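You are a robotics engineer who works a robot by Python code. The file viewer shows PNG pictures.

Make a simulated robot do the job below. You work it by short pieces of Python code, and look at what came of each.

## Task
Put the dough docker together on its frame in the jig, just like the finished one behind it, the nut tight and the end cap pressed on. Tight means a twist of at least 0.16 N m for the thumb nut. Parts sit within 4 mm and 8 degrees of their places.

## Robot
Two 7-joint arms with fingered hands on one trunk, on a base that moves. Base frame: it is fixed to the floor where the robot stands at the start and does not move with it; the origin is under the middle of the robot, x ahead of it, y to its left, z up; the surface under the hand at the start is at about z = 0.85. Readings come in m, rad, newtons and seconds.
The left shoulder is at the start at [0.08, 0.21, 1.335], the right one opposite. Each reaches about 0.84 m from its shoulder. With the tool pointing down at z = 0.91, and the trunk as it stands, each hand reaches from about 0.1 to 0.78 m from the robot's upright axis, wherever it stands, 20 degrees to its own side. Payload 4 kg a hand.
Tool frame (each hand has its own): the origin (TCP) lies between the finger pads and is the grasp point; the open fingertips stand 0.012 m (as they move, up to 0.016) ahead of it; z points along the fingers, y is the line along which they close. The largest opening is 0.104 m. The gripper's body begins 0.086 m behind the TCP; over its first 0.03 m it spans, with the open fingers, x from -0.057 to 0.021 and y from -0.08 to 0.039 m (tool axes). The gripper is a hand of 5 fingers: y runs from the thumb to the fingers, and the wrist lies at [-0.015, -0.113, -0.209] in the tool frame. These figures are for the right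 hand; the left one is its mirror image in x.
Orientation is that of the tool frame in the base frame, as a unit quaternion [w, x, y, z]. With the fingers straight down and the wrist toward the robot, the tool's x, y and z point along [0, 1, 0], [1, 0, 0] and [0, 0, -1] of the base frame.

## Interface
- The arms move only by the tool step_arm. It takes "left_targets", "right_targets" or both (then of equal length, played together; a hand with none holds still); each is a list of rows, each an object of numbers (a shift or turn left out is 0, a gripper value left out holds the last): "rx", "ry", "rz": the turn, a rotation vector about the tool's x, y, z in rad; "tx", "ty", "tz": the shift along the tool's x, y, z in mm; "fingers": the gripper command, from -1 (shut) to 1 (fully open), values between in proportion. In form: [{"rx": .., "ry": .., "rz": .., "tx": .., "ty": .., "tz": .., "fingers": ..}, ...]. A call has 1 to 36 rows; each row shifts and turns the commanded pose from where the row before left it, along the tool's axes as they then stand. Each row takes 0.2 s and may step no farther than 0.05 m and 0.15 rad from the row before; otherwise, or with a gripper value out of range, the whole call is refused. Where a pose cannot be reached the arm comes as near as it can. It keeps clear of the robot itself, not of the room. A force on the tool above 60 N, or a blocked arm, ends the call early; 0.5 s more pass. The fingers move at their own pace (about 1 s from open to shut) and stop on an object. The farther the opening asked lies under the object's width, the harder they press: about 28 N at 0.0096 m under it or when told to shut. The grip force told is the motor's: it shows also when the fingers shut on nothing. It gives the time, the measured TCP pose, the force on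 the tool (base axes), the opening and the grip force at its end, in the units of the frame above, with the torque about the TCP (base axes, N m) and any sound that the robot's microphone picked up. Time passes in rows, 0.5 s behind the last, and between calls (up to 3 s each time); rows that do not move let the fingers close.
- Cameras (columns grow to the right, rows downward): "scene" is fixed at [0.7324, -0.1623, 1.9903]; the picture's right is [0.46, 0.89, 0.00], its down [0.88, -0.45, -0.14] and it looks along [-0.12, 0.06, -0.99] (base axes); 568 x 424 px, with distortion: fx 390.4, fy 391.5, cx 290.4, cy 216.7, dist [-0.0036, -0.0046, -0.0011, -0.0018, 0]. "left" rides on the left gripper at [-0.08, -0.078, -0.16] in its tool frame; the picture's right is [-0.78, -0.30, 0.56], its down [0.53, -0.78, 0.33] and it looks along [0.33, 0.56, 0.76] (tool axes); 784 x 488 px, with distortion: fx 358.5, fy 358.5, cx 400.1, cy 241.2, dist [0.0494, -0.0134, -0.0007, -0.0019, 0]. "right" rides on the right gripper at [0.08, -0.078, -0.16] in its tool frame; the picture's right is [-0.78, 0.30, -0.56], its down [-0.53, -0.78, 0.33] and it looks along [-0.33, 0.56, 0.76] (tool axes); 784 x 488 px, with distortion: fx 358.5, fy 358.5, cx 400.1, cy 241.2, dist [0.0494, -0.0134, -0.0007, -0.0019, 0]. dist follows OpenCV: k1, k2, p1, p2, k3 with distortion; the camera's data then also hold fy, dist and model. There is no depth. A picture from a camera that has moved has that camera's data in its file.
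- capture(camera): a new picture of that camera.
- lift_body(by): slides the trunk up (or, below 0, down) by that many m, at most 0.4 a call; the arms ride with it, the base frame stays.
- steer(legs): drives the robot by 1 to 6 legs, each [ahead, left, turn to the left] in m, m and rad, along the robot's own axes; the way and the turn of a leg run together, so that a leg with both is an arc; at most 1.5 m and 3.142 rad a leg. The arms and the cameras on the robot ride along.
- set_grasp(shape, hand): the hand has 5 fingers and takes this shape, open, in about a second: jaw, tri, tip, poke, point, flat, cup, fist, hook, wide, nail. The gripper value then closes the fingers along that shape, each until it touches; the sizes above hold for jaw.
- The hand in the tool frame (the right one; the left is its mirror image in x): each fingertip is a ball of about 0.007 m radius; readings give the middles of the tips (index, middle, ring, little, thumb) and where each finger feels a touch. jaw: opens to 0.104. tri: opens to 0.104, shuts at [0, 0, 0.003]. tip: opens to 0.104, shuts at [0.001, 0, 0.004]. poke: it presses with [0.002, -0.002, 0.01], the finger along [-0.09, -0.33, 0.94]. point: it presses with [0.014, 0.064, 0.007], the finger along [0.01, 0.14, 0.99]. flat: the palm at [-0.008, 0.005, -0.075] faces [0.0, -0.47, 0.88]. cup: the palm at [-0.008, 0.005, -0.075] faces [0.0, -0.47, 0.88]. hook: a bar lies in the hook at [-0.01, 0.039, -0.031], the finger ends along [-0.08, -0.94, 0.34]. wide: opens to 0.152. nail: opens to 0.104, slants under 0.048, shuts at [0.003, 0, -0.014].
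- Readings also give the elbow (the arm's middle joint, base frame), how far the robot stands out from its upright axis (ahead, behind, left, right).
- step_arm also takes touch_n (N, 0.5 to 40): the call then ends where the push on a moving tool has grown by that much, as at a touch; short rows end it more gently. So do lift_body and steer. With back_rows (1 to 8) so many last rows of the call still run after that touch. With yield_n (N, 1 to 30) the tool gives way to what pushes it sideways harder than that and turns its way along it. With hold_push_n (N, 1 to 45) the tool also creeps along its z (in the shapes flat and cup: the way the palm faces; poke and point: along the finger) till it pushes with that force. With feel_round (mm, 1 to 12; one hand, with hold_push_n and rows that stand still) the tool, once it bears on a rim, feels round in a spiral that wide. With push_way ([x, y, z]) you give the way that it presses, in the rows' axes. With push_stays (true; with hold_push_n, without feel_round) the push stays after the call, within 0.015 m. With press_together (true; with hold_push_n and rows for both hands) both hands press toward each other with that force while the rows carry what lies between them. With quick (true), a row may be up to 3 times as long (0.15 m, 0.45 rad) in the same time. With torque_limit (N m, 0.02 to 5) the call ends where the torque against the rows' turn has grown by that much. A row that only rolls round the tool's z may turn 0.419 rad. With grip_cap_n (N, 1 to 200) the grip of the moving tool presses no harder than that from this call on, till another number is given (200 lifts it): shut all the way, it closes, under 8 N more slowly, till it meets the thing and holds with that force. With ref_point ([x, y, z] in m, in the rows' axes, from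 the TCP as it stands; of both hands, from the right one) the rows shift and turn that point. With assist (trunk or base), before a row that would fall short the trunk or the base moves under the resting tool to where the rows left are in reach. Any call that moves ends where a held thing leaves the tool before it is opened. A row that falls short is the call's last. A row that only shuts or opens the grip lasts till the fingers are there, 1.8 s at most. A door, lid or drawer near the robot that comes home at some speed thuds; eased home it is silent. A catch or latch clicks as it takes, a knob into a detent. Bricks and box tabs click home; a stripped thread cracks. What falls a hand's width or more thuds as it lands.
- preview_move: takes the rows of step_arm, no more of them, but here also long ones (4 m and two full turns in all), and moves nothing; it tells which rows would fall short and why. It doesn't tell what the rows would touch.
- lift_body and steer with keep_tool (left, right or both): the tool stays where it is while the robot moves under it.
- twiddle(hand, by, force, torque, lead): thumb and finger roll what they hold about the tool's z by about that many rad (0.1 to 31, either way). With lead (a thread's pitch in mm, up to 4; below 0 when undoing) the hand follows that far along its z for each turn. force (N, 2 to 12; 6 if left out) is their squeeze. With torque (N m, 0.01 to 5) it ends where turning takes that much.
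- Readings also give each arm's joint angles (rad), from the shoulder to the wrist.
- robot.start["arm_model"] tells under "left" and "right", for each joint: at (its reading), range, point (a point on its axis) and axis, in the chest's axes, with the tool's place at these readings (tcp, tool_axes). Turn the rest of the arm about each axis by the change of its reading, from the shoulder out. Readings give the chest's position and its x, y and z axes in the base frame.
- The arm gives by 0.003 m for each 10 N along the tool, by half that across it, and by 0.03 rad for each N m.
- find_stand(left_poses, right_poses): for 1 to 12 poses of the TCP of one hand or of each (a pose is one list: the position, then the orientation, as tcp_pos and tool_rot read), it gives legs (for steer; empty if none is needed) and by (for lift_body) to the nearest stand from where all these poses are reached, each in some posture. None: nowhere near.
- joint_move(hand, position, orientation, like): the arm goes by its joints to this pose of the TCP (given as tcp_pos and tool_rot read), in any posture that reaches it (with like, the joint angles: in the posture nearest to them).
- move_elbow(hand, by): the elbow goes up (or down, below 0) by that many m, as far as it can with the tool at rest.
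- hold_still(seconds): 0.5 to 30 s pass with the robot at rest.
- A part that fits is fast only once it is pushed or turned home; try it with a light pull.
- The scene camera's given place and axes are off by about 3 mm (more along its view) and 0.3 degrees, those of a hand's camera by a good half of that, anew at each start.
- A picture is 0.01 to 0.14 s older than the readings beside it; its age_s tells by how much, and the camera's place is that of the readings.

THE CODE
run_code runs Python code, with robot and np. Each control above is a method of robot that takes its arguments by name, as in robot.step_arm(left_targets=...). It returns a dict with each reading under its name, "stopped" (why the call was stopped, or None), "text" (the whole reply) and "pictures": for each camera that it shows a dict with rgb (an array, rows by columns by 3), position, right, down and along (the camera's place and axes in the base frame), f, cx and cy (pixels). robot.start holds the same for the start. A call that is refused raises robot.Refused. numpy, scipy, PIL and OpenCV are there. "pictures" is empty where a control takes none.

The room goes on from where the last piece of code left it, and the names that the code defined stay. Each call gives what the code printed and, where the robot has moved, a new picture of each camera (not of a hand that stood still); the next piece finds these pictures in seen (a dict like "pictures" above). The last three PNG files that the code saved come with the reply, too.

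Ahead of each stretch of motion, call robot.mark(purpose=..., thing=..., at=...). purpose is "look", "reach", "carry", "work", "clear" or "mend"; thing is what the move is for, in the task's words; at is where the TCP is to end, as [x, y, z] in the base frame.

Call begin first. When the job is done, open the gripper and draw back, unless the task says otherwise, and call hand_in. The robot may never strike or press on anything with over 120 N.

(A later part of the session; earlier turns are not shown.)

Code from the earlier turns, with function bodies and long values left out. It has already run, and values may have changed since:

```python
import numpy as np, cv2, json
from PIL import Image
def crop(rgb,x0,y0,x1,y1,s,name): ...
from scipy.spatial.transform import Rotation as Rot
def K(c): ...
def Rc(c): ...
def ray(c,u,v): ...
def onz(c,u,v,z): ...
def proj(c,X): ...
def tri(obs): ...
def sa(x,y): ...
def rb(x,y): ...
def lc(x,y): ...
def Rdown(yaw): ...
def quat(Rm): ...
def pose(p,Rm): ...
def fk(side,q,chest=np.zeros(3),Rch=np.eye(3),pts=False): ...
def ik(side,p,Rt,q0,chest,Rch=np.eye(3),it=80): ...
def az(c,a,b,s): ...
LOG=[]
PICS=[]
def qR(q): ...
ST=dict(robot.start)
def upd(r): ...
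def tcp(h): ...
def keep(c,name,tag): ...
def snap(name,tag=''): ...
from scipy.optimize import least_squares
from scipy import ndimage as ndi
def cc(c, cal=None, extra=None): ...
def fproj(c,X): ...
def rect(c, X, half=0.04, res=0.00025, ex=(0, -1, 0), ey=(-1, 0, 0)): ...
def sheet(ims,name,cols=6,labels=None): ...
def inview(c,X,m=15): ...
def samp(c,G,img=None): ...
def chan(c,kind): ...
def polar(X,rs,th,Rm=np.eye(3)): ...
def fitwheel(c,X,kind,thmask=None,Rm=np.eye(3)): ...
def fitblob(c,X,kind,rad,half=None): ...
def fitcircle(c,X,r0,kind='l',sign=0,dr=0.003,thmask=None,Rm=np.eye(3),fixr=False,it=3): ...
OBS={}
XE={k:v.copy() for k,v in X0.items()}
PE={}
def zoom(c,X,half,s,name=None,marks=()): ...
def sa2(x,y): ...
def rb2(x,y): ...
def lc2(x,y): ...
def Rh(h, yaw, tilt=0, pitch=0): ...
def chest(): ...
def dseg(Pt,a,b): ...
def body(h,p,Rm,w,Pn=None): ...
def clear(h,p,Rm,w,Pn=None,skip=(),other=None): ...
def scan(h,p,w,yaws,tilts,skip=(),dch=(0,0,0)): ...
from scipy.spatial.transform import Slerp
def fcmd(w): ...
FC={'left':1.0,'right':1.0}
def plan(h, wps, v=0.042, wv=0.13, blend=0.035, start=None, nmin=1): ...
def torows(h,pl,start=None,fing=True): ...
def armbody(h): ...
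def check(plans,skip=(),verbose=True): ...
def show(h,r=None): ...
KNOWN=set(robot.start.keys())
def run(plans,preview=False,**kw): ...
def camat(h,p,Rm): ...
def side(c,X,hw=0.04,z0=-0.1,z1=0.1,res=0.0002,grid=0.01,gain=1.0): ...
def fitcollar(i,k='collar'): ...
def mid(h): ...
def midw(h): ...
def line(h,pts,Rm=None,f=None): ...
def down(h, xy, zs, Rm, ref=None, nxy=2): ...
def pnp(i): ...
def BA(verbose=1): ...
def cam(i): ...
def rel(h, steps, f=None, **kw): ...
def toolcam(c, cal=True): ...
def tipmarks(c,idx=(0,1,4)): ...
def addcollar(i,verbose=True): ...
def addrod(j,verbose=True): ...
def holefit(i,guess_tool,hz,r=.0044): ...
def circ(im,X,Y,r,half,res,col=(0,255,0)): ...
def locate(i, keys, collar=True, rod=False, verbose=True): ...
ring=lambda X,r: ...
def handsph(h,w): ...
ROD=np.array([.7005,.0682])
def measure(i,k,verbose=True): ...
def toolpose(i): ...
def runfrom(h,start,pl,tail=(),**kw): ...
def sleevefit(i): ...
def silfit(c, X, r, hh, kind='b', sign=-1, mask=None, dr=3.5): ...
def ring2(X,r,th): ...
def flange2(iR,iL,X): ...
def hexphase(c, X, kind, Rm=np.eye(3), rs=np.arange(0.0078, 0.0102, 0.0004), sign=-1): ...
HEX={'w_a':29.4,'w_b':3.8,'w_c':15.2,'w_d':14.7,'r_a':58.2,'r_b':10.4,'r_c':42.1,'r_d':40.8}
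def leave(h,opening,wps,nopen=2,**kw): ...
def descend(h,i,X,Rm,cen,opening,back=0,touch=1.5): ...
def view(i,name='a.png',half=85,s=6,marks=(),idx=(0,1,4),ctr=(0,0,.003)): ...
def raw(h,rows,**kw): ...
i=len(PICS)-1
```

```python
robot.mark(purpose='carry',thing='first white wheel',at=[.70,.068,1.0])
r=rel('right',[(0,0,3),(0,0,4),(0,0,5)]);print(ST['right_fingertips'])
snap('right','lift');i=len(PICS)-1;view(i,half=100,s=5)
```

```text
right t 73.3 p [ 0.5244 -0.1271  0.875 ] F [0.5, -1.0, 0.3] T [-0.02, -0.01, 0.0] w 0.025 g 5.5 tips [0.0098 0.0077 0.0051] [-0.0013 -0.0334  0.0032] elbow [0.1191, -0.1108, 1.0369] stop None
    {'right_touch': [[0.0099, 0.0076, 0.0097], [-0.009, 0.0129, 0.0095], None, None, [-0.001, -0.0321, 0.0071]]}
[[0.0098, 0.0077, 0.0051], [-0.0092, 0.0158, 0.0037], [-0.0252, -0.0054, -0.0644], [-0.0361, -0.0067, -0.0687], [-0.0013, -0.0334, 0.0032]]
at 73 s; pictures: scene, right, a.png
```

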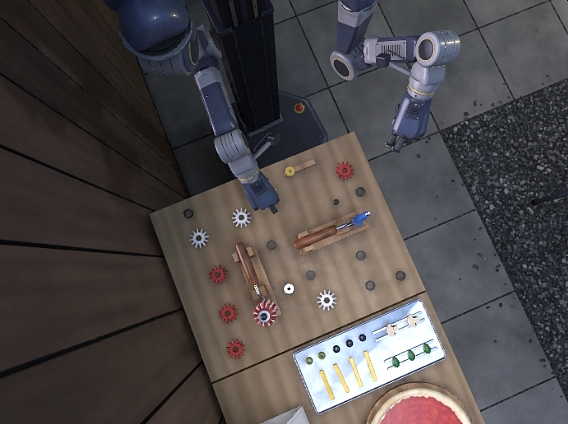

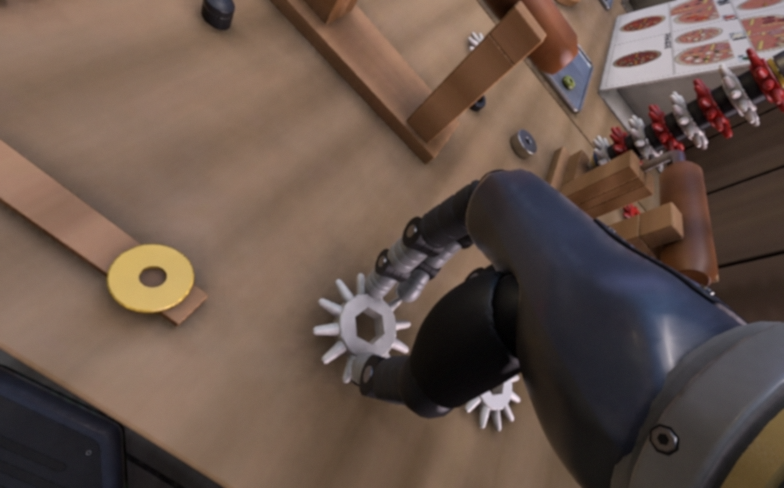

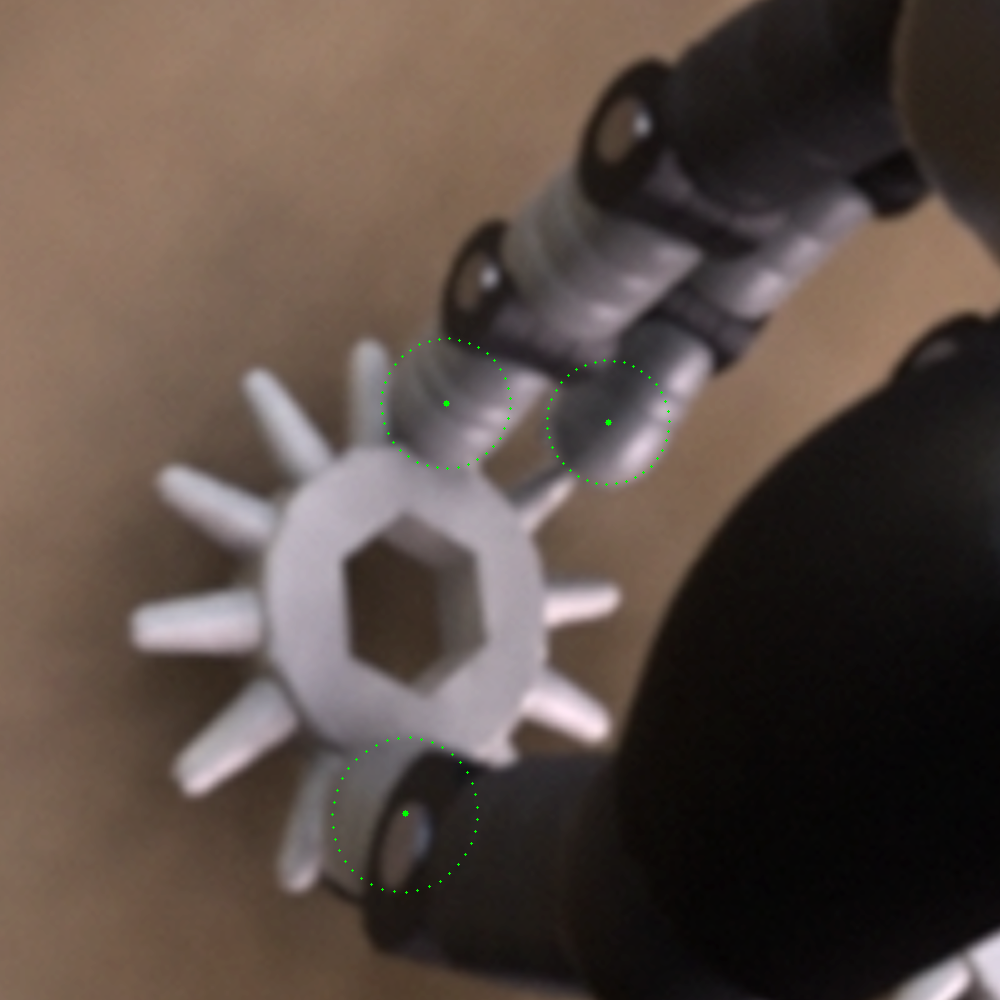

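```python
WD=dict(rt=.0275,r0=.0032,r1=.0016,hub=.0165,af=.0168,hh=.005)
def wheelpts(Xc,Rw,cpos,kind,D=None):
    # outline points of a wheel (frame: x through a hexagon corner), with outward normals
    D=D or WD;Pn=[];Nn=[];ty=[]
    for j in range(12):
        a=np.radians(30*j+(0 if kind=='w' else 15));u=Rw@[np.cos(a),np.sin(a),0]
        for t in(.45,.65,.85):
            A=Xc+u*(D['hub']+(D['rt']-D['hub'])*t);v=A-cpos;v/=np.linalg.norm(v);n=np.cross(u,v);n/=np.linalg.norm(n);rr=D['r0']+(D['r1']-D['r0'])*t
            for s in(1,-1):Pn.append(A+s*n*rr);Nn.append(s*n);ty.append(0)
        A=Xc+u*D['rt'];v=A-cpos;v/=np.linalg.norm(v);m=u-v*(u@v);m/=np.linalg.norm(m)
        for _ in range(2):Pn.append(A+m*D['r1']);Nn.append(m);ty.append(1)
    for j in range(6):
        a=np.radians(30+60*j);u=Rw@[np.cos(a),np.sin(a),0];t_=Rw@[-np.sin(a),np.cos(a),0];v=Xc-cpos;far=u@v>0
        for s in(-.003,-.001,.001,.003):
            Pn.append(Xc+u*D['af']/2+t_*s+Rw[:,2]*D['hh']*(-1 if far else 1));Nn.append(-u);ty.append(3 if far else 2)
    return np.array(Pn),np.array(Nn),np.array(ty)
def handmask(i,grow=.002):
    # pixels that the own hand covers, from its joints' rough places
    P_=PICS[i];t=toolcam(P_);h=P_['name'];sx=1 if h=='right' else -1;m=np.zeros(P_['rgb'].shape[:2],np.uint8);tp=P_['tips']
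    def cap_(a,b,r1,r2):
        for s in np.linspace(0,1,8):
            X=a*(1-s)+b*s;uv=fproj(t,X);cv2.circle(m,(int(uv[0]),int(uv[1])),int(358*(r1*(1-s)+r2*s+grow)/np.linalg.norm(X-t['position'])),1,-1)
    for j in(0,1):
        if tp[j][2]>-.02:cap_(tp[j],tp[j]+[0,.022,-.03],.007,.009)
    a=tp[4];b=a+[0,-.012,-.022];c_=np.array([0,a[1]*.45-.03,-.052]);cap_(a,b,.0075,.009);cap_(b,c_,.009,.013);cap_(c_,np.array([0,-.04,-.085]),.015,.018)
    return m
def edgefit(c,i,ptsf,X,Rw,im,prior=(2.,2.,2.,3.,3.,5.),srch=(3.5,2.5,1.6,1.3),mask=None,draw=None,minq=.25,others=()):
    # 6-dof outline fit; prior: sd of (x,y,z mm; rx,ry,rz deg) about the start; others: more (camera,image,mask) views
    views=[(c,im,mask)]+list(others);X0_,R0w=np.array(X,float),Rw.copy();p=np.zeros(6+len(views))
    pose_=lambda p:(X0_+p[:3]*1e-3,Rot.from_rotvec(np.radians(p[3:6])).as_matrix()@R0w)
    for dr in srch:
        Xc,R_=pose_(p);dat=[]
        for c_,im_,m_ in views:
            Pn,Nn,ty=ptsf(Xc,R_,c_['position']);uv=fproj(c_,Pn);n=fproj(c_,Pn+Nn*1e-4)-uv;n/=np.linalg.norm(n,axis=1)[:,None]
            ok=(uv[:,0]>4)&(uv[:,0]<779)&(uv[:,1]>4)&(uv[:,1]<483)
            if m_ is not None:ok&=m_[np.clip(uv[:,1].astype(int),0,487),np.clip(uv[:,0].astype(int),0,783)]==0
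            ts=np.arange(-dr,dr+.01,.1);G=uv[None]+ts[:,None,None]*n[None];I=cv2.remap(im_,G[...,0].astype(np.float32),G[...,1].astype(np.float32),cv2.INTER_CUBIC)
            g=-ndi.gaussian_filter1d(I,3,axis=0,order=1,mode='nearest');k=g.argmax(0);q=g.max(0);ok&=(q>minq*np.percentile(q[ok],80))&(k>1)&(k<len(ts)-2)
            dat.append((c_,(Pn[ok]-Xc)@R_,(uv+ts[k][:,None]*n)[ok],n[ok],ty[ok]))
        def f(p):
            Xc,R_=pose_(p)
            return np.concatenate([(((fproj(c_,L@R_.T+Xc)-e)*n).sum(1)+p[6+j])/.35 for j,(c_,L,e,n,ty) in enumerate(dat)]+[p[:6]/prior,p[6:]/.3])
        o=least_squares(f,p,loss='cauchy');p=o.x
    Xc,R_=pose_(p);sd=np.sqrt(np.diag(np.linalg.inv(o.jac.T@o.jac)));n0=len(dat[0][1]);res=o.fun[:n0]*.35;ty=dat[0][4]
    if draw is not None:
        for c_,L,e,n,_ in dat:draw.append(np.clip(zoom(c_,Xc,70,6,marks=[L@R_.T+Xc])[0]*1.25,0,255).astype(np.uint8))
    return Xc,R_,dict(n=[len(d[1]) for d in dat],med=float(np.median(np.abs(res)).round(2)),sd=sd[:6].round(2),dil=p[6:].round(2),bias={int(t):float(np.median(res[ty==t]).round(2)) for t in set(ty)})
def Rz(a):return Rot.from_euler('z',a,degrees=True).as_matrix()
def wang(Rw):return np.degrees(np.arctan2(Rw[1,0],Rw[0,0]))%60,np.degrees(np.arctan2(Rw[:2,2],Rw[2,2])).round(1)
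dr_=[]
for j,k in((36,'w_a'),(34,'w_a'),(13,'w_a'),(21,'w_d'),(35,'r_a')):
    c=cam(j);Xc,R_,info=edgefit(c,j,lambda X,R,cp:wheelpts(X,R,cp,k[0]),XE[k],Rz(HEX[k]),chan(c,k[0]),prior=(2,2,.05,.05,.05,5),mask=handmask(j),draw=dr_)
    print(j,k,(Xc-XE[k])*1e3,wang(R_),info)
sheet(dr_[:1]+dr_[2:3],'a.png',2)
```

```text
36 w_a [-0.2662  0.451  -0.002 ] (np.float64(29.25449820886517), array([ 0., -0.])) {'n': [111], 'med': 0.28, 'sd': array([0.05, 0.06, 0.05, 0.05, 0.06, 0.1 ]), 'dil': array([0.18]), 'bias': {0: -0.07, 1: 0.13, 2: 0.33, 3: 0.72}}
34 w_a [-0.1322  0.5359 -0.0043] (np.float64(29.39291131853329), array([ 0., -0.])) {'n': [113], 'med': 0.27, 'sd': array([0.05, 0.05, 0.05, 0.05, 0.05, 0.11]), 'dil': array([0.15]), 'bias': {0: -0.06, 1: 0.06, 2: 0.19, 3: 0.33}}
13 w_a [-0.583   0.7335 -0.0047] (np.float64(29.59897297648153), array([ 0. , -0.8])) {'n': [102], 'med': 0.3, 'sd': array([0.07, 0.05, 0.05, 0.21, 0.06, 0.1 ]), 'dil': array([-0.05]), 'bias': {0: -0.13, 1: 0.16, 2: 0.56, 3: 0.03}}
21 w_d [-0.1051  0.0353 -0.0054] (np.float64(14.794124873764208), array([0., 0.])) {'n': [119], 'med': 0.23, 'sd': array([0.05, 0.06, 0.05, 0.05, 0.05, 0.12]), 'dil': array([0.06]), 'bias': {0: -0.04, 1: 0.07, 2: -0.3, 3: 0.74}}
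35 r_a [-0.1677  0.6276 -0.0039] (np.float64(58.20937252649469), array([0., 0.])) {'n': [120], 'med': 0.24, 'sd': array([0.06, 0.08, 0.05, 0.05, 0.05, 0.14]), 'dil': array([0.04]), 'bias': {0: -0.15, 1: 0.47, 2: 0.12, 3: 0.25}}
at 73 s; pictures: a.png
```

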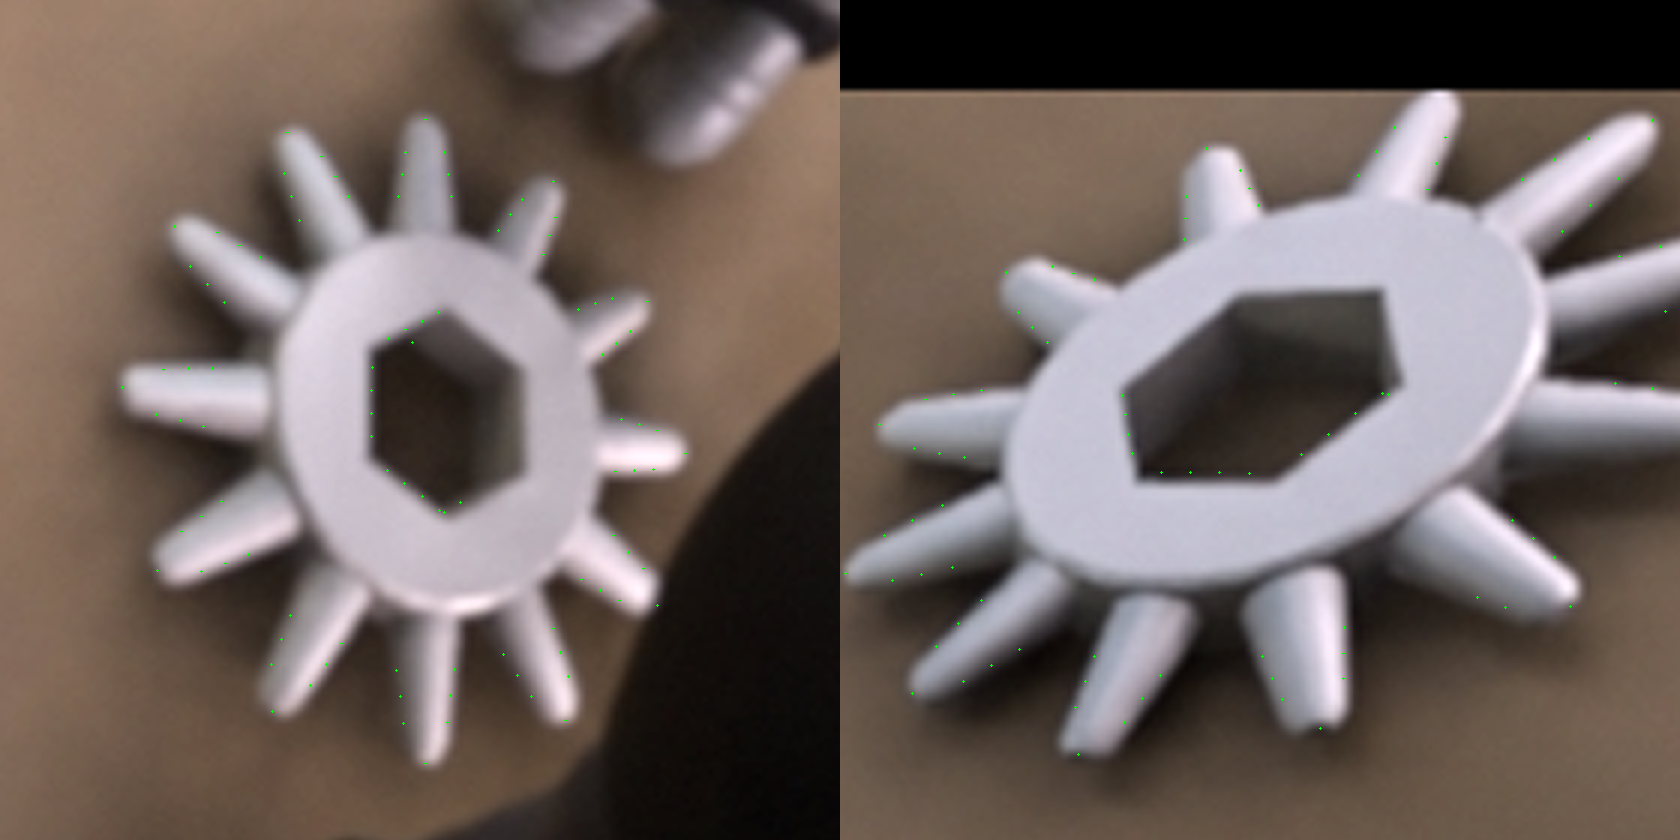

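```python
def hexpts(Xc,Rw,cpos,af,hh):
    Pn=[];Nn=[]
    for j in range(6):
        a=np.radians(30+60*j);u=Rw@[np.cos(a),np.sin(a),0];t_=Rw@[-np.sin(a),np.cos(a),0]
        for s in(-.003,-.0018,-.0006,.0006,.0018,.003):Pn.append(Xc+u*af/2+t_*s+Rw[:,2]*hh);Nn.append(-u)
    return np.array(Pn),np.array(Nn),np.full(36,2)
obs=[]
for j in(36,34,13,14,8,9,7):
    c=cam(j);Xc,R_,info=edgefit(c,j,lambda X,R,cp:hexpts(X,R,cp,.0168,0),XE['w_a']+[0,0,.0045],Rz(HEX['w_a']),chan(c,'w'),prior=(2,2,.02,.02,.02,5))
    sc=np.linalg.norm(Xc-c['position'])/358;print(j,(Xc-XE['w_a'])*1e3,wang(R_)[0].round(1),info['med'],'af',(16.8-2*info['dil']*sc*1e3).round(2));obs.append((c,*fproj(c,Xc)))
print(tri(obs))
```

```text
36 [-0.423   0.6348  4.4999] 30.4 0.09 af [16.34]
34 [-0.296   0.7028  4.4999] 30.0 0.09 af [16.16]
13 [-0.9032  1.0653  4.4998] 28.5 0.1 af [16.32]
14 [-0.9232  1.0013  4.4998] 30.6 0.13 af [16.19]
8 [-0.7393  1.4276  4.4998] 28.3 0.18 af [16.19]
9 [-0.8754  1.5509  4.4998] 29.1 0.13 af [16.15]
7 [-0.8072  1.4339  4.4999] 30.0 0.13 af [16.36]
(array([ 0.5242, -0.1229,  0.8582]), [array([-0.3,  0.1]), array([-0. ,  0.2]), array([ 0.2, -0.2]), array([ 0., -0.]), array([-0.1, -0.1]), array([-0.1, -0.1]), array([-0.2, -0.1])])
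at 73 s; pictures: none, as the robot has not moved
```

```python
def wheelpts(Xc,Rw,cpos,kind,D=None):
    # Xc: middle of the top face; x through a hexagon corner
    D=D or WD;Pn=[];Nn=[];ty=[];Xs=Xc-Rw[:,2]*.0032
    for j in range(12):
        a=np.radians(30*j+(0 if kind=='w' else 15));u=Rw@[np.cos(a),np.sin(a),0]
        for t in(.55,.85):
            A=Xs+u*(D['hub']+(D['rt']-D['hub'])*t);v=A-cpos;v/=np.linalg.norm(v);n=np.cross(u,v);n/=np.linalg.norm(n);rr=D['r0']+(D['r1']-D['r0'])*t
            for s in(1,-1):Pn.append(A+s*n*rr);Nn.append(s*n);ty.append(0)
        A=Xs+u*D['rt'];v=A-cpos;v/=np.linalg.norm(v);m=u-v*(u@v);m/=np.linalg.norm(m)
        for _ in range(2):Pn.append(A+m*D['r1']);Nn.append(m);ty.append(1)
    a,b,c_=hexpts(Xc,Rw,cpos,.0164,0)
    return np.r_[Pn,a],np.r_[Nn,b],np.r_[ty,c_]
WD['rt']=.02755
for j,k in((36,'w_a'),(34,'w_a'),(13,'w_a'),(21,'w_d'),(35,'r_a')):
    c=cam(j);X=np.r_[XE[k][:2],.8582];Xc,R_,info=edgefit(c,j,lambda X,R,cp:wheelpts(X,R,cp,k[0]),X,Rz(HEX[k]),chan(c,k[0]),prior=(3,3,3,5,5,5),mask=handmask(j))
    print(j,k,(Xc-X)*1e3,wang(R_),info)
def heldwheel(i,kind,Xt,Rt_,prior=(3,3,2,5,5,8),draw=None,srch=(4,3,2,1.4),others=()):
    # pose of the held wheel in the tool frame, from a guess there
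    p,Rm=toolpose(i);c=cam(i);Xc,R_,info=edgefit(c,i,lambda X,R,cp:wheelpts(X,R,cp,kind),p+Rm@Xt,Rm@Rt_,chan(c,kind),prior=prior,mask=handmask(i),draw=draw,srch=srch,others=others)
    print('wheel',Xc,'hex,tilt',wang(R_),info);return Rm.T@(Xc-p),Rm.T@R_,Xc,R_
def coarse(i,kind,hex0,ztool=.004):
    p,Rm=toolpose(i);c=cam(i);m=handmask(i);im=chan(c,kind);best=[]
    for x in np.arange(-.008,.0121,.001):
        for y in np.arange(-.016,.0161,.001):
            for a in np.arange(-14,14.1,2):
                best.append((x,y,a))
    B=np.array(best);R0w=Rz(hex0);Pn,Nn,ty=wheelpts(np.zeros(3),R0w,c['position']-p,kind);sc=np.zeros(len(B))
    for a in np.unique(B[:,2]):
        k=B[:,2]==a;C=p+np.c_[B[k,:2],np.full(k.sum(),ztool)]@Rm.T;P2=Pn@Rz(a).T;N2=Nn@Rz(a).T;v=[]
        for s in(-1,1):
            uv=fproj(c,C[:,None]+P2[None]+s*.0009*N2[None]).astype(np.float32);v.append(cv2.remap(im,uv[...,0],uv[...,1],cv2.INTER_LINEAR))
        ok=cv2.remap(m,uv[...,0],uv[...,1],cv2.INTER_NEAREST)==0;sc[k]=((v[0]-v[1])*ok).sum(1)
    x,y,a=B[sc.argmax()];return np.array([x,y,ztool]),Rm.T@Rz(hex0+a)
i=len(PICS)-1;locate(i,['wash1','nut','cap'],collar=False);dr_=[]
for j in(i-1,i):
    if j!=i:locate(j,['wash1','nut'],collar=False)
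    Xt,Rt_=coarse(j,'w',29.4,.006);Xt,Rt_,Xc,R_=heldwheel(j,'w',Xt,Rt_,draw=dr_);print(Xt*1e3)
sheet(dr_,'a.png',2)
```

```text
36 w_a [-0.4416  0.646   1.2388] (np.float64(29.270001414673857), array([ 1.5, -0.7])) {'n': [108], 'med': 0.29, 'sd': array([0.2 , 0.16, 0.42, 0.35, 0.44, 0.2 ]), 'dil': array([0.1]), 'bias': {0: -0.1, 1: 0.01, 2: -0.01}}
34 w_a [-0.0228  0.5183  0.3197] (np.float64(29.311777879787595), array([ 1. , -0.5])) {'n': [108], 'med': 0.29, 'sd': array([0.26, 0.2 , 0.64, 0.5 , 0.49, 0.19]), 'dil': array([0.2]), 'bias': {0: -0.13, 1: 0.02, 2: 0.17}}
13 w_a [-0.3498  0.5953  0.2945] (np.float64(29.732531969772282), array([ 0.6, -1. ])) {'n': [105], 'med': 0.31, 'sd': array([0.23, 0.16, 0.31, 0.26, 0.24, 0.13]), 'dil': array([-0.17]), 'bias': {0: -0.03, 1: -0.01, 2: 0.03}}
21 w_d [ 0.1302  0.551  -0.9889] (np.float64(14.586358984741299), array([-0.6,  0.7])) {'n': [108], 'med': 0.18, 'sd': array([0.14, 0.22, 0.84, 0.82, 0.74, 0.14]), 'dil': array([0.09]), 'bias': {0: -0.0, 1: 0.02, 2: 0.04}}
35 r_a [ 2.7371 -2.064  -8.8253] (np.float64(57.83181118183661), array([ 0.4, -0.1])) {'n': [108], 'med': 0.25, 'sd': array([0.44, 0.45, 1.4 , 0.73, 0.77, 0.22]), 'dil': array([0.32]), 'bias': {0: -0.0, 1: -0.01, 2: 0.02}}
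pic 40 pe [ 0.   0.7 -0.9 -0.7 -0.3  1.4] {'wash1': 0.06, 'nut': 0.1}
pic 39 pe [ 1.2  0.5 -0.3  0.2 -1.8 -0.1] {'wash1': 0.02, 'nut': 0.07}
wheel [ 0.511  -0.1244  0.8601] hex,tilt (np.float64(35.56595653932912), array([1.8, 0. ])) {'n': [81], 'med': 0.27, 'sd': array([0.23, 0.2 , 0.54, 0.51, 0.61, 0.2 ]), 'dil': array([0.18]), 'bias': {0: -0.21, 1: 0.01, 2: 0.11}}
[  4.2922 -13.7655   4.6527]
wheel [ 0.5102 -0.1238  0.8705] hex,tilt (np.float64(36.39144871920932), array([ 2.4, -0.5])) {'n': [80], 'med': 0.2, 'sd': array([0.21, 0.18, 0.49, 0.47, 0.56, 0.16]), 'dil': array([0.06]), 'bias': {0: -0.09, 1: 0.03, 2: 0.05}}
[  4.9581 -13.9613   4.6985]
at 73 s; pictures: a.png
```

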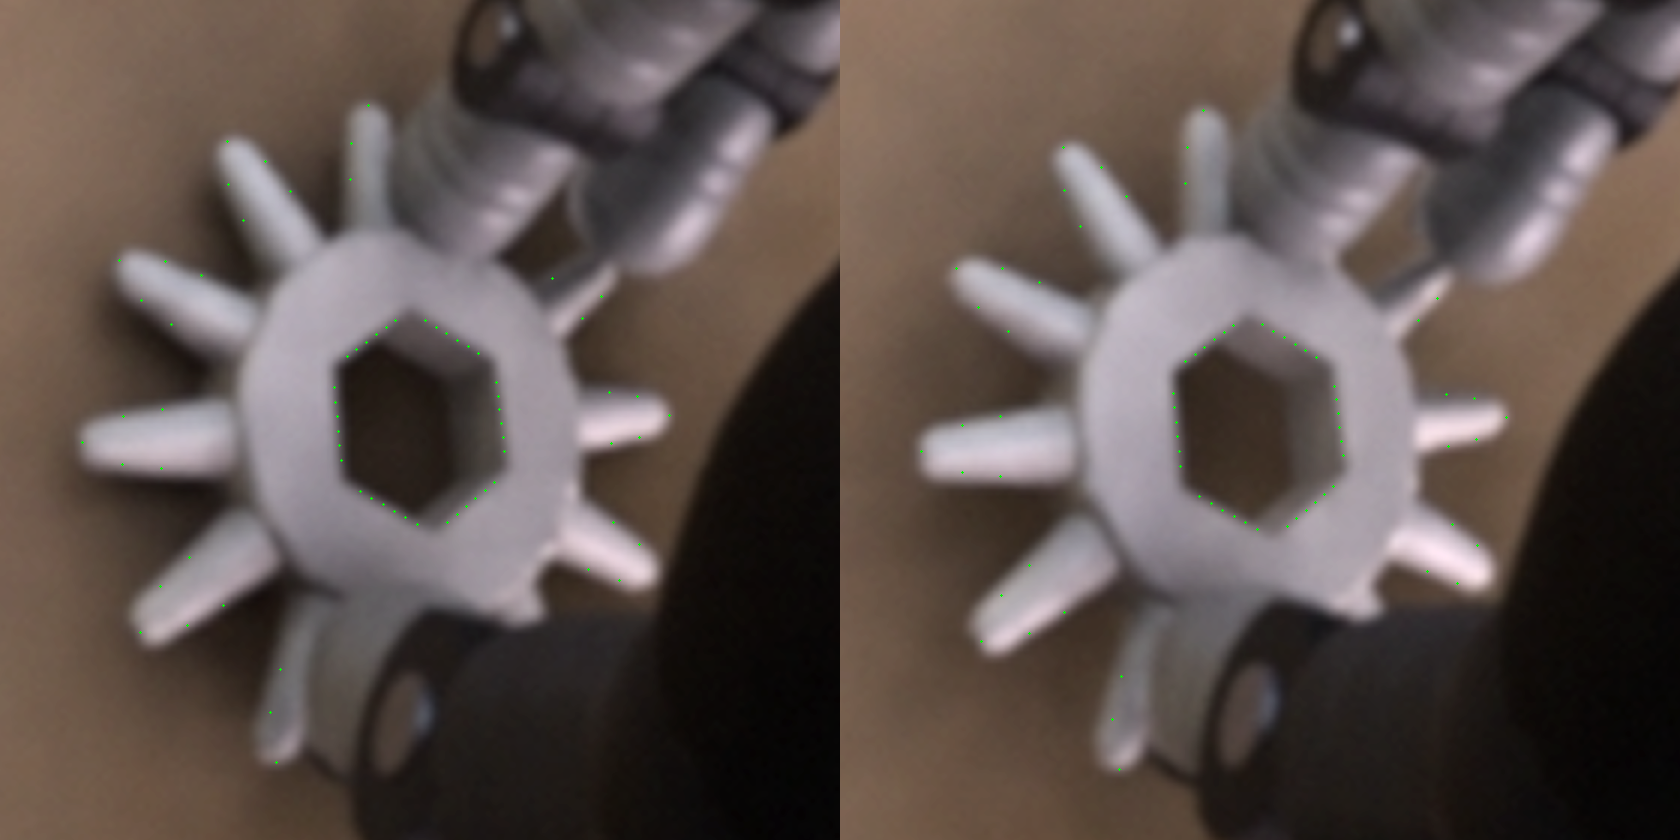

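```python
def hexprofile(i,z0=.93,z1=1.01,show_=True):
    c=cam(i);d=np.r_[ROD,.97]-c['position'];az_=np.arctan2(-d[1],-d[0]);ex=np.array([-np.sin(az_),np.cos(az_),0])
    gx=np.arange(-.014,.014,.00005);gz=np.arange(z0,z1,.001);G=np.r_[ROD,0]+gx[None,:,None]*ex+gz[:,None,None]*np.array([0,0,1.])
    I=np.median(samp(c,G),0);b=I[:,2]-I[:,0];gb=ndi.gaussian_filter1d(b,5,order=1);L=gx[:280][gb[:280].argmax()];R_=gx[280:][gb[280:].argmin()]
    gl=np.abs(ndi.gaussian_filter1d(I.mean(1),5,order=1));ctr=(L+R_)/2;m=np.abs(gx-ctr)<.0058;e=gx[m][gl[m].argmax()]-ctr;dist=np.hypot(*d[:2])
    dl=np.degrees(np.arcsin(np.clip(e*(dist-.008)/dist/.0091,-1,1)));print('width',round((R_-L)*1e3,2),'centre',round(ctr*1e3,2),'edge',round(e*1e3,2),'corner',round((np.degrees(az_)+dl)%60,1))
    return (np.degrees(az_)+dl)%60
locate(35,['r_a','s4','cap','wash1','s6','w_d'],collar=False);OBS.pop((35,'rod_top'),None)
HS=hexprofile(35)
Image.fromarray(side(cam(35),np.r_[ROD,.97],.025,-.1,.1,.00018,.01,1.4)).save('a.png')
i=40;p,Rm=toolpose(i);Xt,Rt_=coarse(i,'w',29.4,.0066);Xt,Rt_,Xc,R_=heldwheel(i,'w',Xt,Rt_,prior=(3,3,.05,.3,.3,8));print(Xt)
```

```text
pic 35 pe [ 0.8 -1.2 -0.5 -0.7 -0.5 -0.3] {'r_a': 0.22, 's4': 0.1, 'cap': 0.11, 'wash1': 0.18, 's6': 0.09, 'w_d': 0.09}
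width 18.15 centre 0.27 edge 3.77 corner 54.1
wheel [ 0.511  -0.1245  0.8687] hex,tilt (np.float64(36.179156124332955), array([ 0.1, -0. ])) {'n': [81], 'med': 0.29, 'sd': array([0.07, 0.06, 0.05, 0.27, 0.35, 0.19]), 'dil': array([0.16]), 'bias': {0: -0.13, 1: -0.11, 2: 0.19}}
[ 0.0042 -0.0132  0.0066]
at 73 s; pictures: a.png
```

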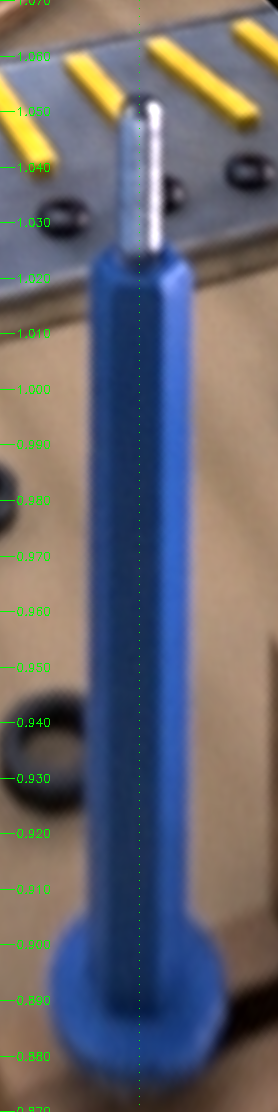

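```python
HELD={}
def carry(h,st,Xt,Rt_,ztop,dyaw,via,v=.036,skip=()):
    p,Rm=st;Rw=Rm@Rt_;ax=np.cross(Rw[:,2],[0,0,1.]);R2=Rz(dyaw)@Rot.from_rotvec(ax).as_matrix()@Rm
    tg=np.r_[ROD,ztop]-R2@Xt;n=len(via);sl=Slerp([0,1],Rot.from_matrix([Rm,R2]))
    wps=[(np.array(q),sl(a).as_matrix(),None) for q,a in via];back=wps[-1][0]-tg;back[2]=0;back*=min(1,.03/np.linalg.norm(back))
    wps+=[(tg+back+[0,0,.022],R2,None),(tg,R2,None)]
    pl=plan(h,wps,v=v,start=st,blend=.03);w,e=check({h:pl},skip=skip);assert w[h][0]>.004 and e<.002,(w,e)
    return runfrom(h,st,pl+[pl[-1]])
ROD=np.array([.7007,.0683])
st=toolpose(40);p=st[0]
r=carry('right',st,Xt,Rt_,1.068,HS-36.2,[(p+[0,0,.06],0),((.58,-.05,1.07),.6),((.63,0.0,1.10),.9)])
snap('right','over');iR=len(PICS)-1;snap('left','over');iL=iR+1
locate(iR,['s4','cap','r_a','s7','s3'],collar=False);locate(iL,['r_a','s4','cap','wash1','s6','w_d'],collar=False)
dr_=[];Xt2,Rt2,Xc,R_=heldwheel(iR,'w',Xt,Rt_,prior=(3,3,.05,.3,.3,8),draw=dr_);print(Xt2,'need',(ROD-Xc[:2])*1e3,HS-wang(R_)[0]);heldwheel(iR,'w',Xt,Rt_)
Pn,_,_=wheelpts(Xc,R_,cam(iL)['position'],'w');dr_.append(np.clip(zoom(cam(iL),Xc,70,6,marks=[Pn])[0]*1.25,0,255).astype(np.uint8));sheet(dr_,'a.png',2)
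```

```text
clearance {'right': (np.float64(0.012), 'rod', 'tip', 13)} ik 0.0002 rows 14
right t 76.5 p [0.7166 0.0721 1.0758] F [-0.3, 0.5, 0.2] T [0.0, -0.02, 0.03] w 0.0242 g 4.7 tips [0.0098 0.0077 0.0051] [-0.0001 -0.0318  0.0032] elbow [0.4734, -0.1849, 1.0976] stop None
    {'right_touch': [[0.0096, 0.0079, 0.0103], None, None, None, [-0.0005, -0.0321, 0.0091]]}
pic 41 pe [-0.2  0.5 -1.   2.2  0.9  0.1] {'s4': 0.24, 'cap': 0.58, 's7': 0.08, 's3': 0.08}
pic 42 pe [ 0.7 -1.2 -0.4 -1.  -0.6 -0.5] {'r_a': 0.21, 's4': 0.1, 'cap': 0.17, 'wash1': 0.14, 's6': 0.13, 'w_d': 0.06}
wheel [0.7016 0.0705 1.0686] hex,tilt (np.float64(52.78931555107339), array([ 2.5, -1.7])) {'n': [80], 'med': 0.28, 'sd': array([0.07, 0.06, 0.05, 0.54, 0.44, 0.19]), 'dil': array([-0.2]), 'bias': {0: 0.04, 1: -0.04, 2: 0.01}}
[ 0.005  -0.0129  0.0066] need [-0.9402 -2.2244] 1.270366325943833
wheel [0.7012 0.0707 1.0693] hex,tilt (np.float64(52.88351959924547), array([ 3.2, -1.4])) {'n': [80], 'med': 0.25, 'sd': array([0.28, 0.12, 0.52, 0.5 , 0.51, 0.19]), 'dil': array([-0.19]), 'bias': {0: -0.0, 1: 0.05, 2: -0.02}}
at 76 s; pictures: scene, right, a.png
```

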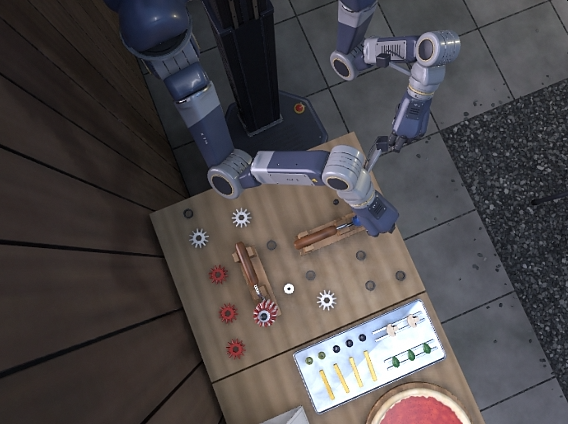

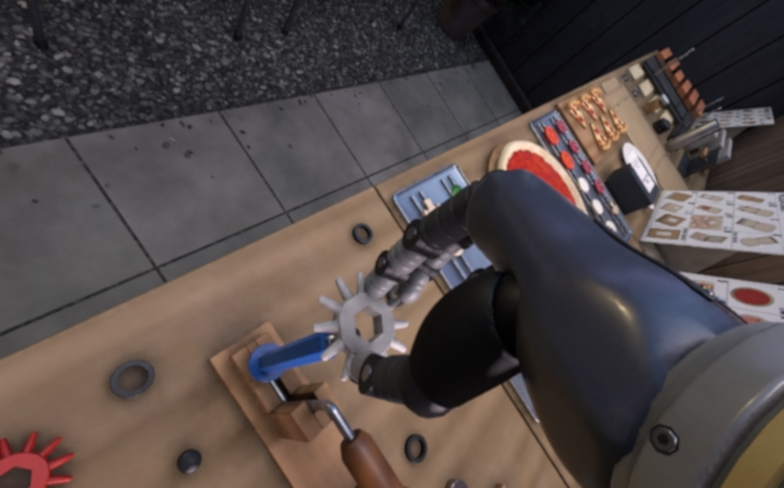

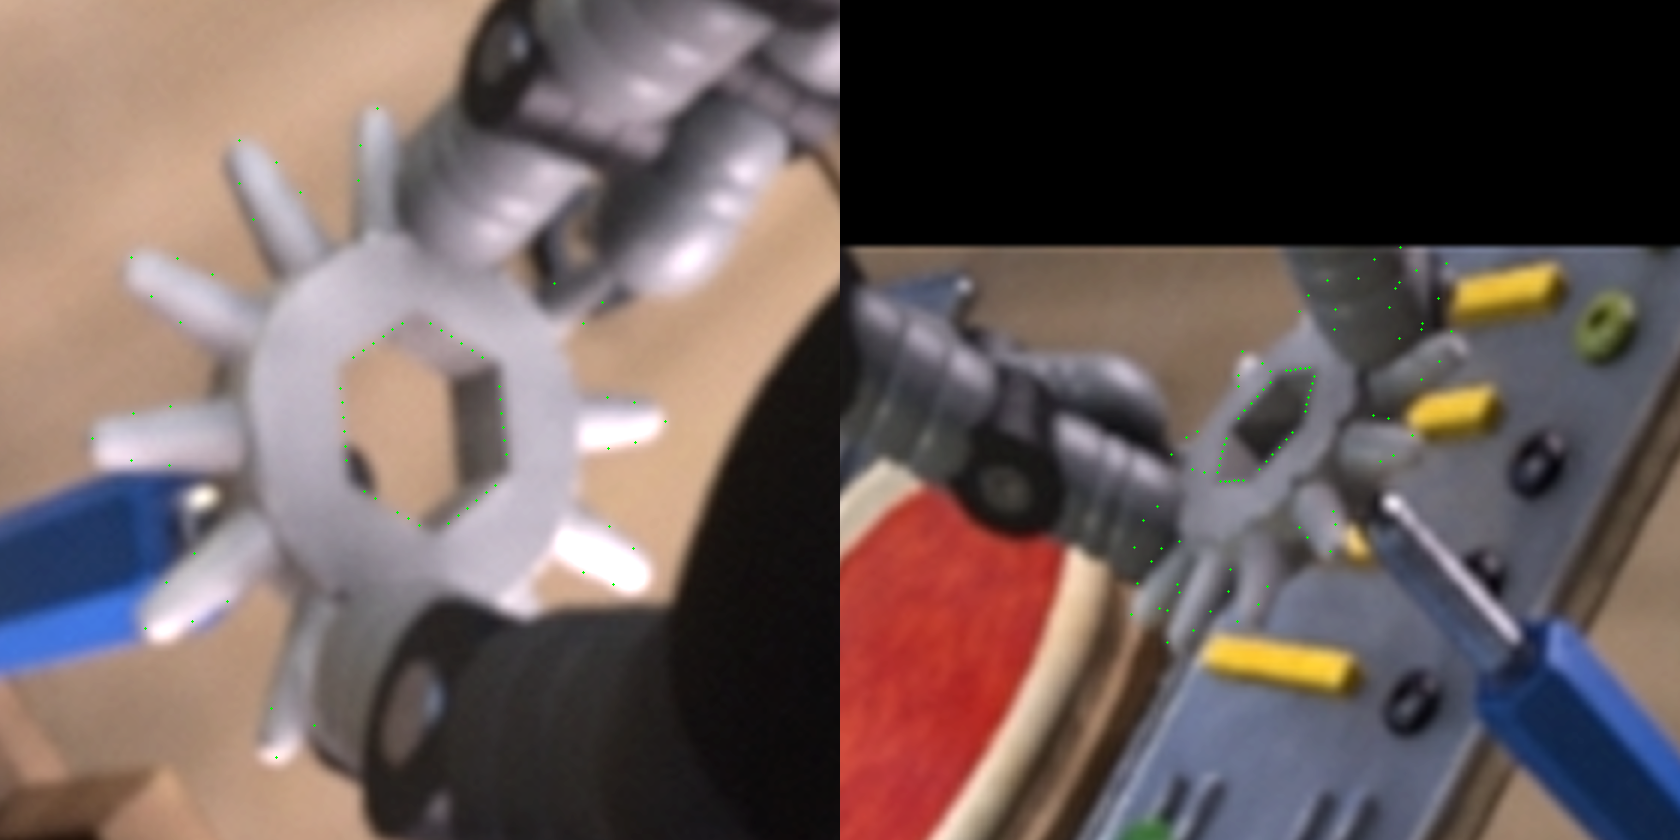

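```python
def shift(h,st,Xt,dxy,dzs,dyaw=0,nxy=2,hold=0,**kw):
    # move the held point Xt by dxy (m) and down by the steps dzs (mm), turning about it
    p,Rm=st;X=p+Rm@Xt;pl=[];z=0
    for k,dz in enumerate(dzs):
        a=min(1,(k+1)/nxy);z+=dz*1e-3;R2=Rz(dyaw*a)@Rm;pl.append((X+np.r_[np.array(dxy)*a,-z]-R2@Xt,R2,FC[h]))
    return runfrom(h,st,pl+[pl[-1]]*hold,**kw)
r=shift('right',toolpose(iR),Xt2,ROD-Xc[:2],[4,8,12,8,3],HS-wang(R_)[0])
snap('right','near');iR=len(PICS)-1;snap('left','near');iL=iR+1
locate(iR,['s4','cap','r_a','s7','s3'],collar=False);PE[iL]=PE[42]
dr_=[];cL=cam(iL);Xt2,Rt2,Xc,R_=heldwheel(iR,'w',Xt2,Rt2,prior=(3,3,1,2,2,8),draw=dr_,others=[(cL,chan(cL,'w'),None)]);print(Xt2,'need',(ROD-Xc[:2])*1e3,HS-wang(R_)[0])
c=cam(iR);print(fitcircle(c,XE['rod_top'],0.0032,'w',-1,0.002));dr_[0]=np.clip(zoom(c,Xc,70,6,marks=[wheelpts(Xc,R_,c['position'],'w')[0],ring(XE['rod_top'],.003)])[0]*1.2,0,255).astype(np.uint8)
sheet(dr_,'a.png',2)
```

```text
right t 77.7 p [0.7134 0.0681 1.0381] F [1.0, 0.3, 0.2] T [0.03, 0.01, 0.01] w 0.0242 g 4.9 tips [0.0098 0.0077 0.0051] [-0.0001 -0.0318  0.0032] elbow [0.4544, -0.1879, 1.0764] stop None
    {'right_touch': [[0.0098, 0.0078, 0.0102], None, None, None, [0.0004, -0.0319, 0.0092]]}
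pic 43 pe [ 0.2  0.  -1.3  0.7 -0.2 -0.2] {'s4': 0.28, 'cap': 0.82, 's7': 0.1, 's3': 0.15}
wheel [0.7    0.0674 1.0312] hex,tilt (np.float64(54.25825192692125), array([ 2.4, -1.6])) {'n': [72, 85], 'med': 0.39, 'sd': array([0.11, 0.07, 0.14, 0.35, 0.31, 0.2 ]), 'dil': array([-0.1 , -0.12]), 'bias': {0: 0.25, 1: -0.06, 2: -0.16}}
[ 0.0049 -0.0127  0.0069] need [0.7417 0.908 ] -0.1985700499040206
(array([0.7015, 0.0697, 1.0518]), np.float64(0.0030450981652983193), np.float64(0.11808161655653147))
at 78 s; pictures: scene, right, a.png
```

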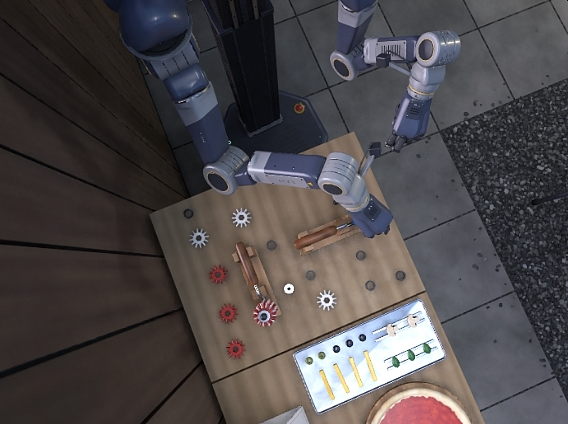

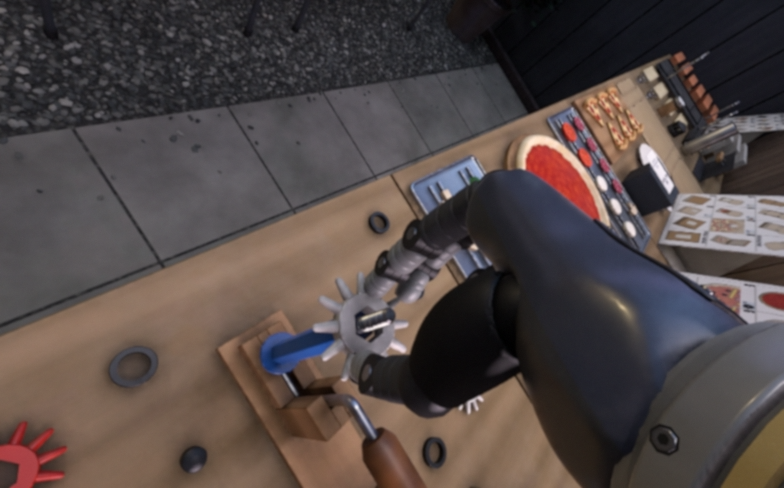

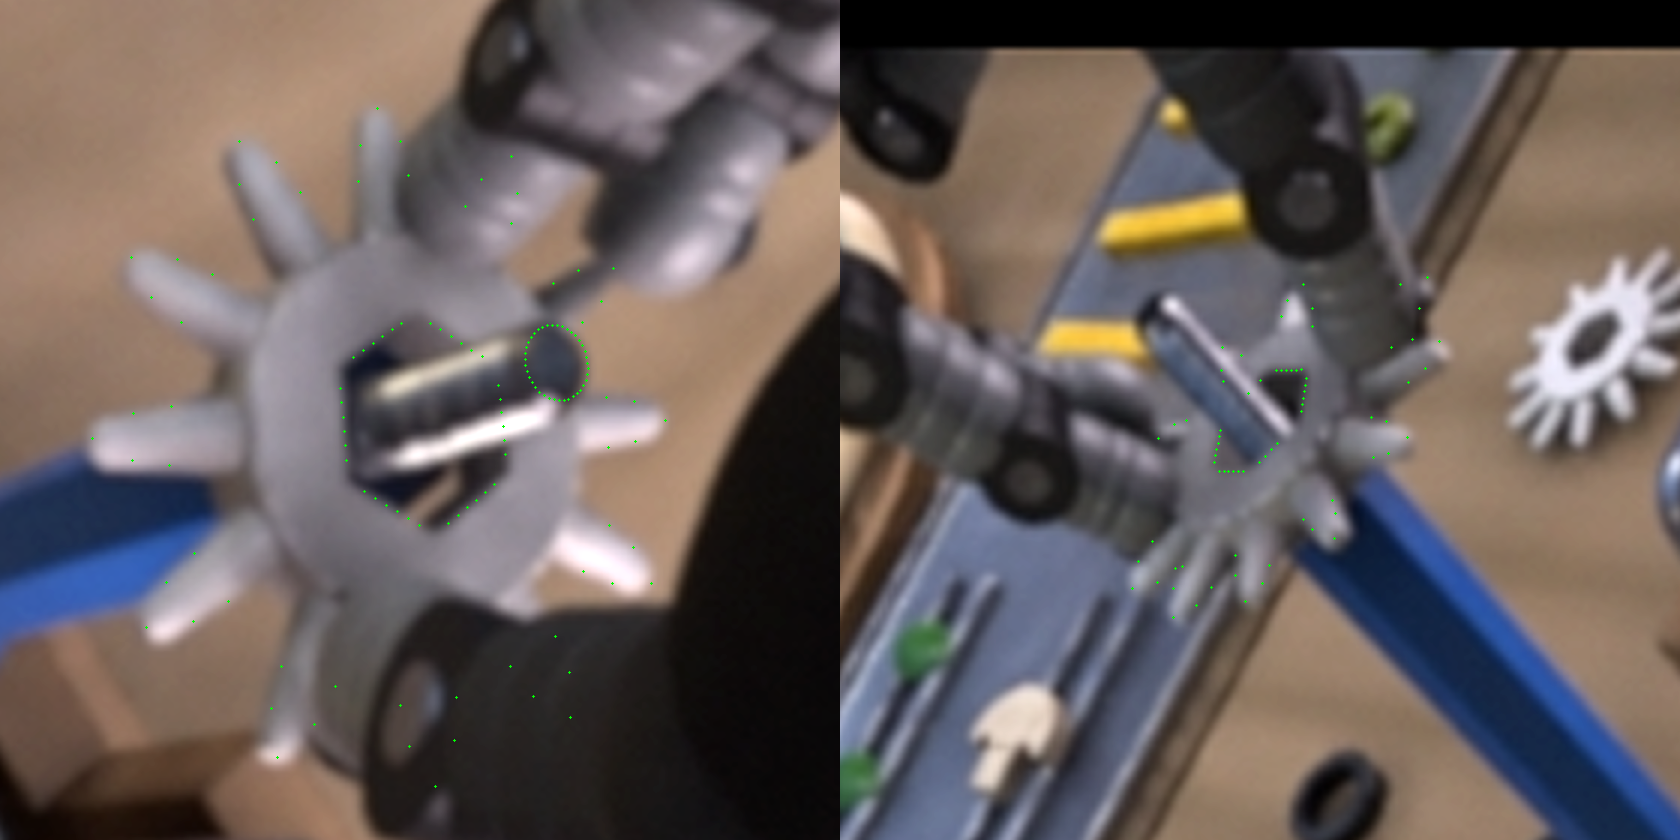

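```python
r=shift('right',toolpose(iR),Xt2,np.array([.0009,.0008]),[0,.8,.8,1,1,1.2,1.5,2,3,5,5,5,5,5,5,5,5],0,nxy=1,touch_n=2.5)
snap('right','in');iR=len(PICS)-1;snap('left','in');iL=iR+1;PE[iL]=PE[42]
sheet([view(iR,None,70,6,idx=(),ctr=Xt2),np.clip(zoom(cam(iL),np.r_[ROD,1.0],70,6)[0]*1.3,0,255).astype(np.uint8)],'a.png',2)
```

```text
right t 81.5 p [0.7154 0.0699 0.9874] F [-0.4, -0.3, -0.1] T [-0.01, 0.0, -0.02] w 0.0242 g 4.8 tips [0.0098 0.0077 0.0051] [-0.0001 -0.0318  0.0032] elbow [0.4353, -0.1959, 1.061] stop None
    {'right_touch': [[0.0098, 0.0079, 0.011], None, None, None, [-0.0003, -0.0326, 0.0088]]}
at 82 s; pictures: scene, right, a.png
```

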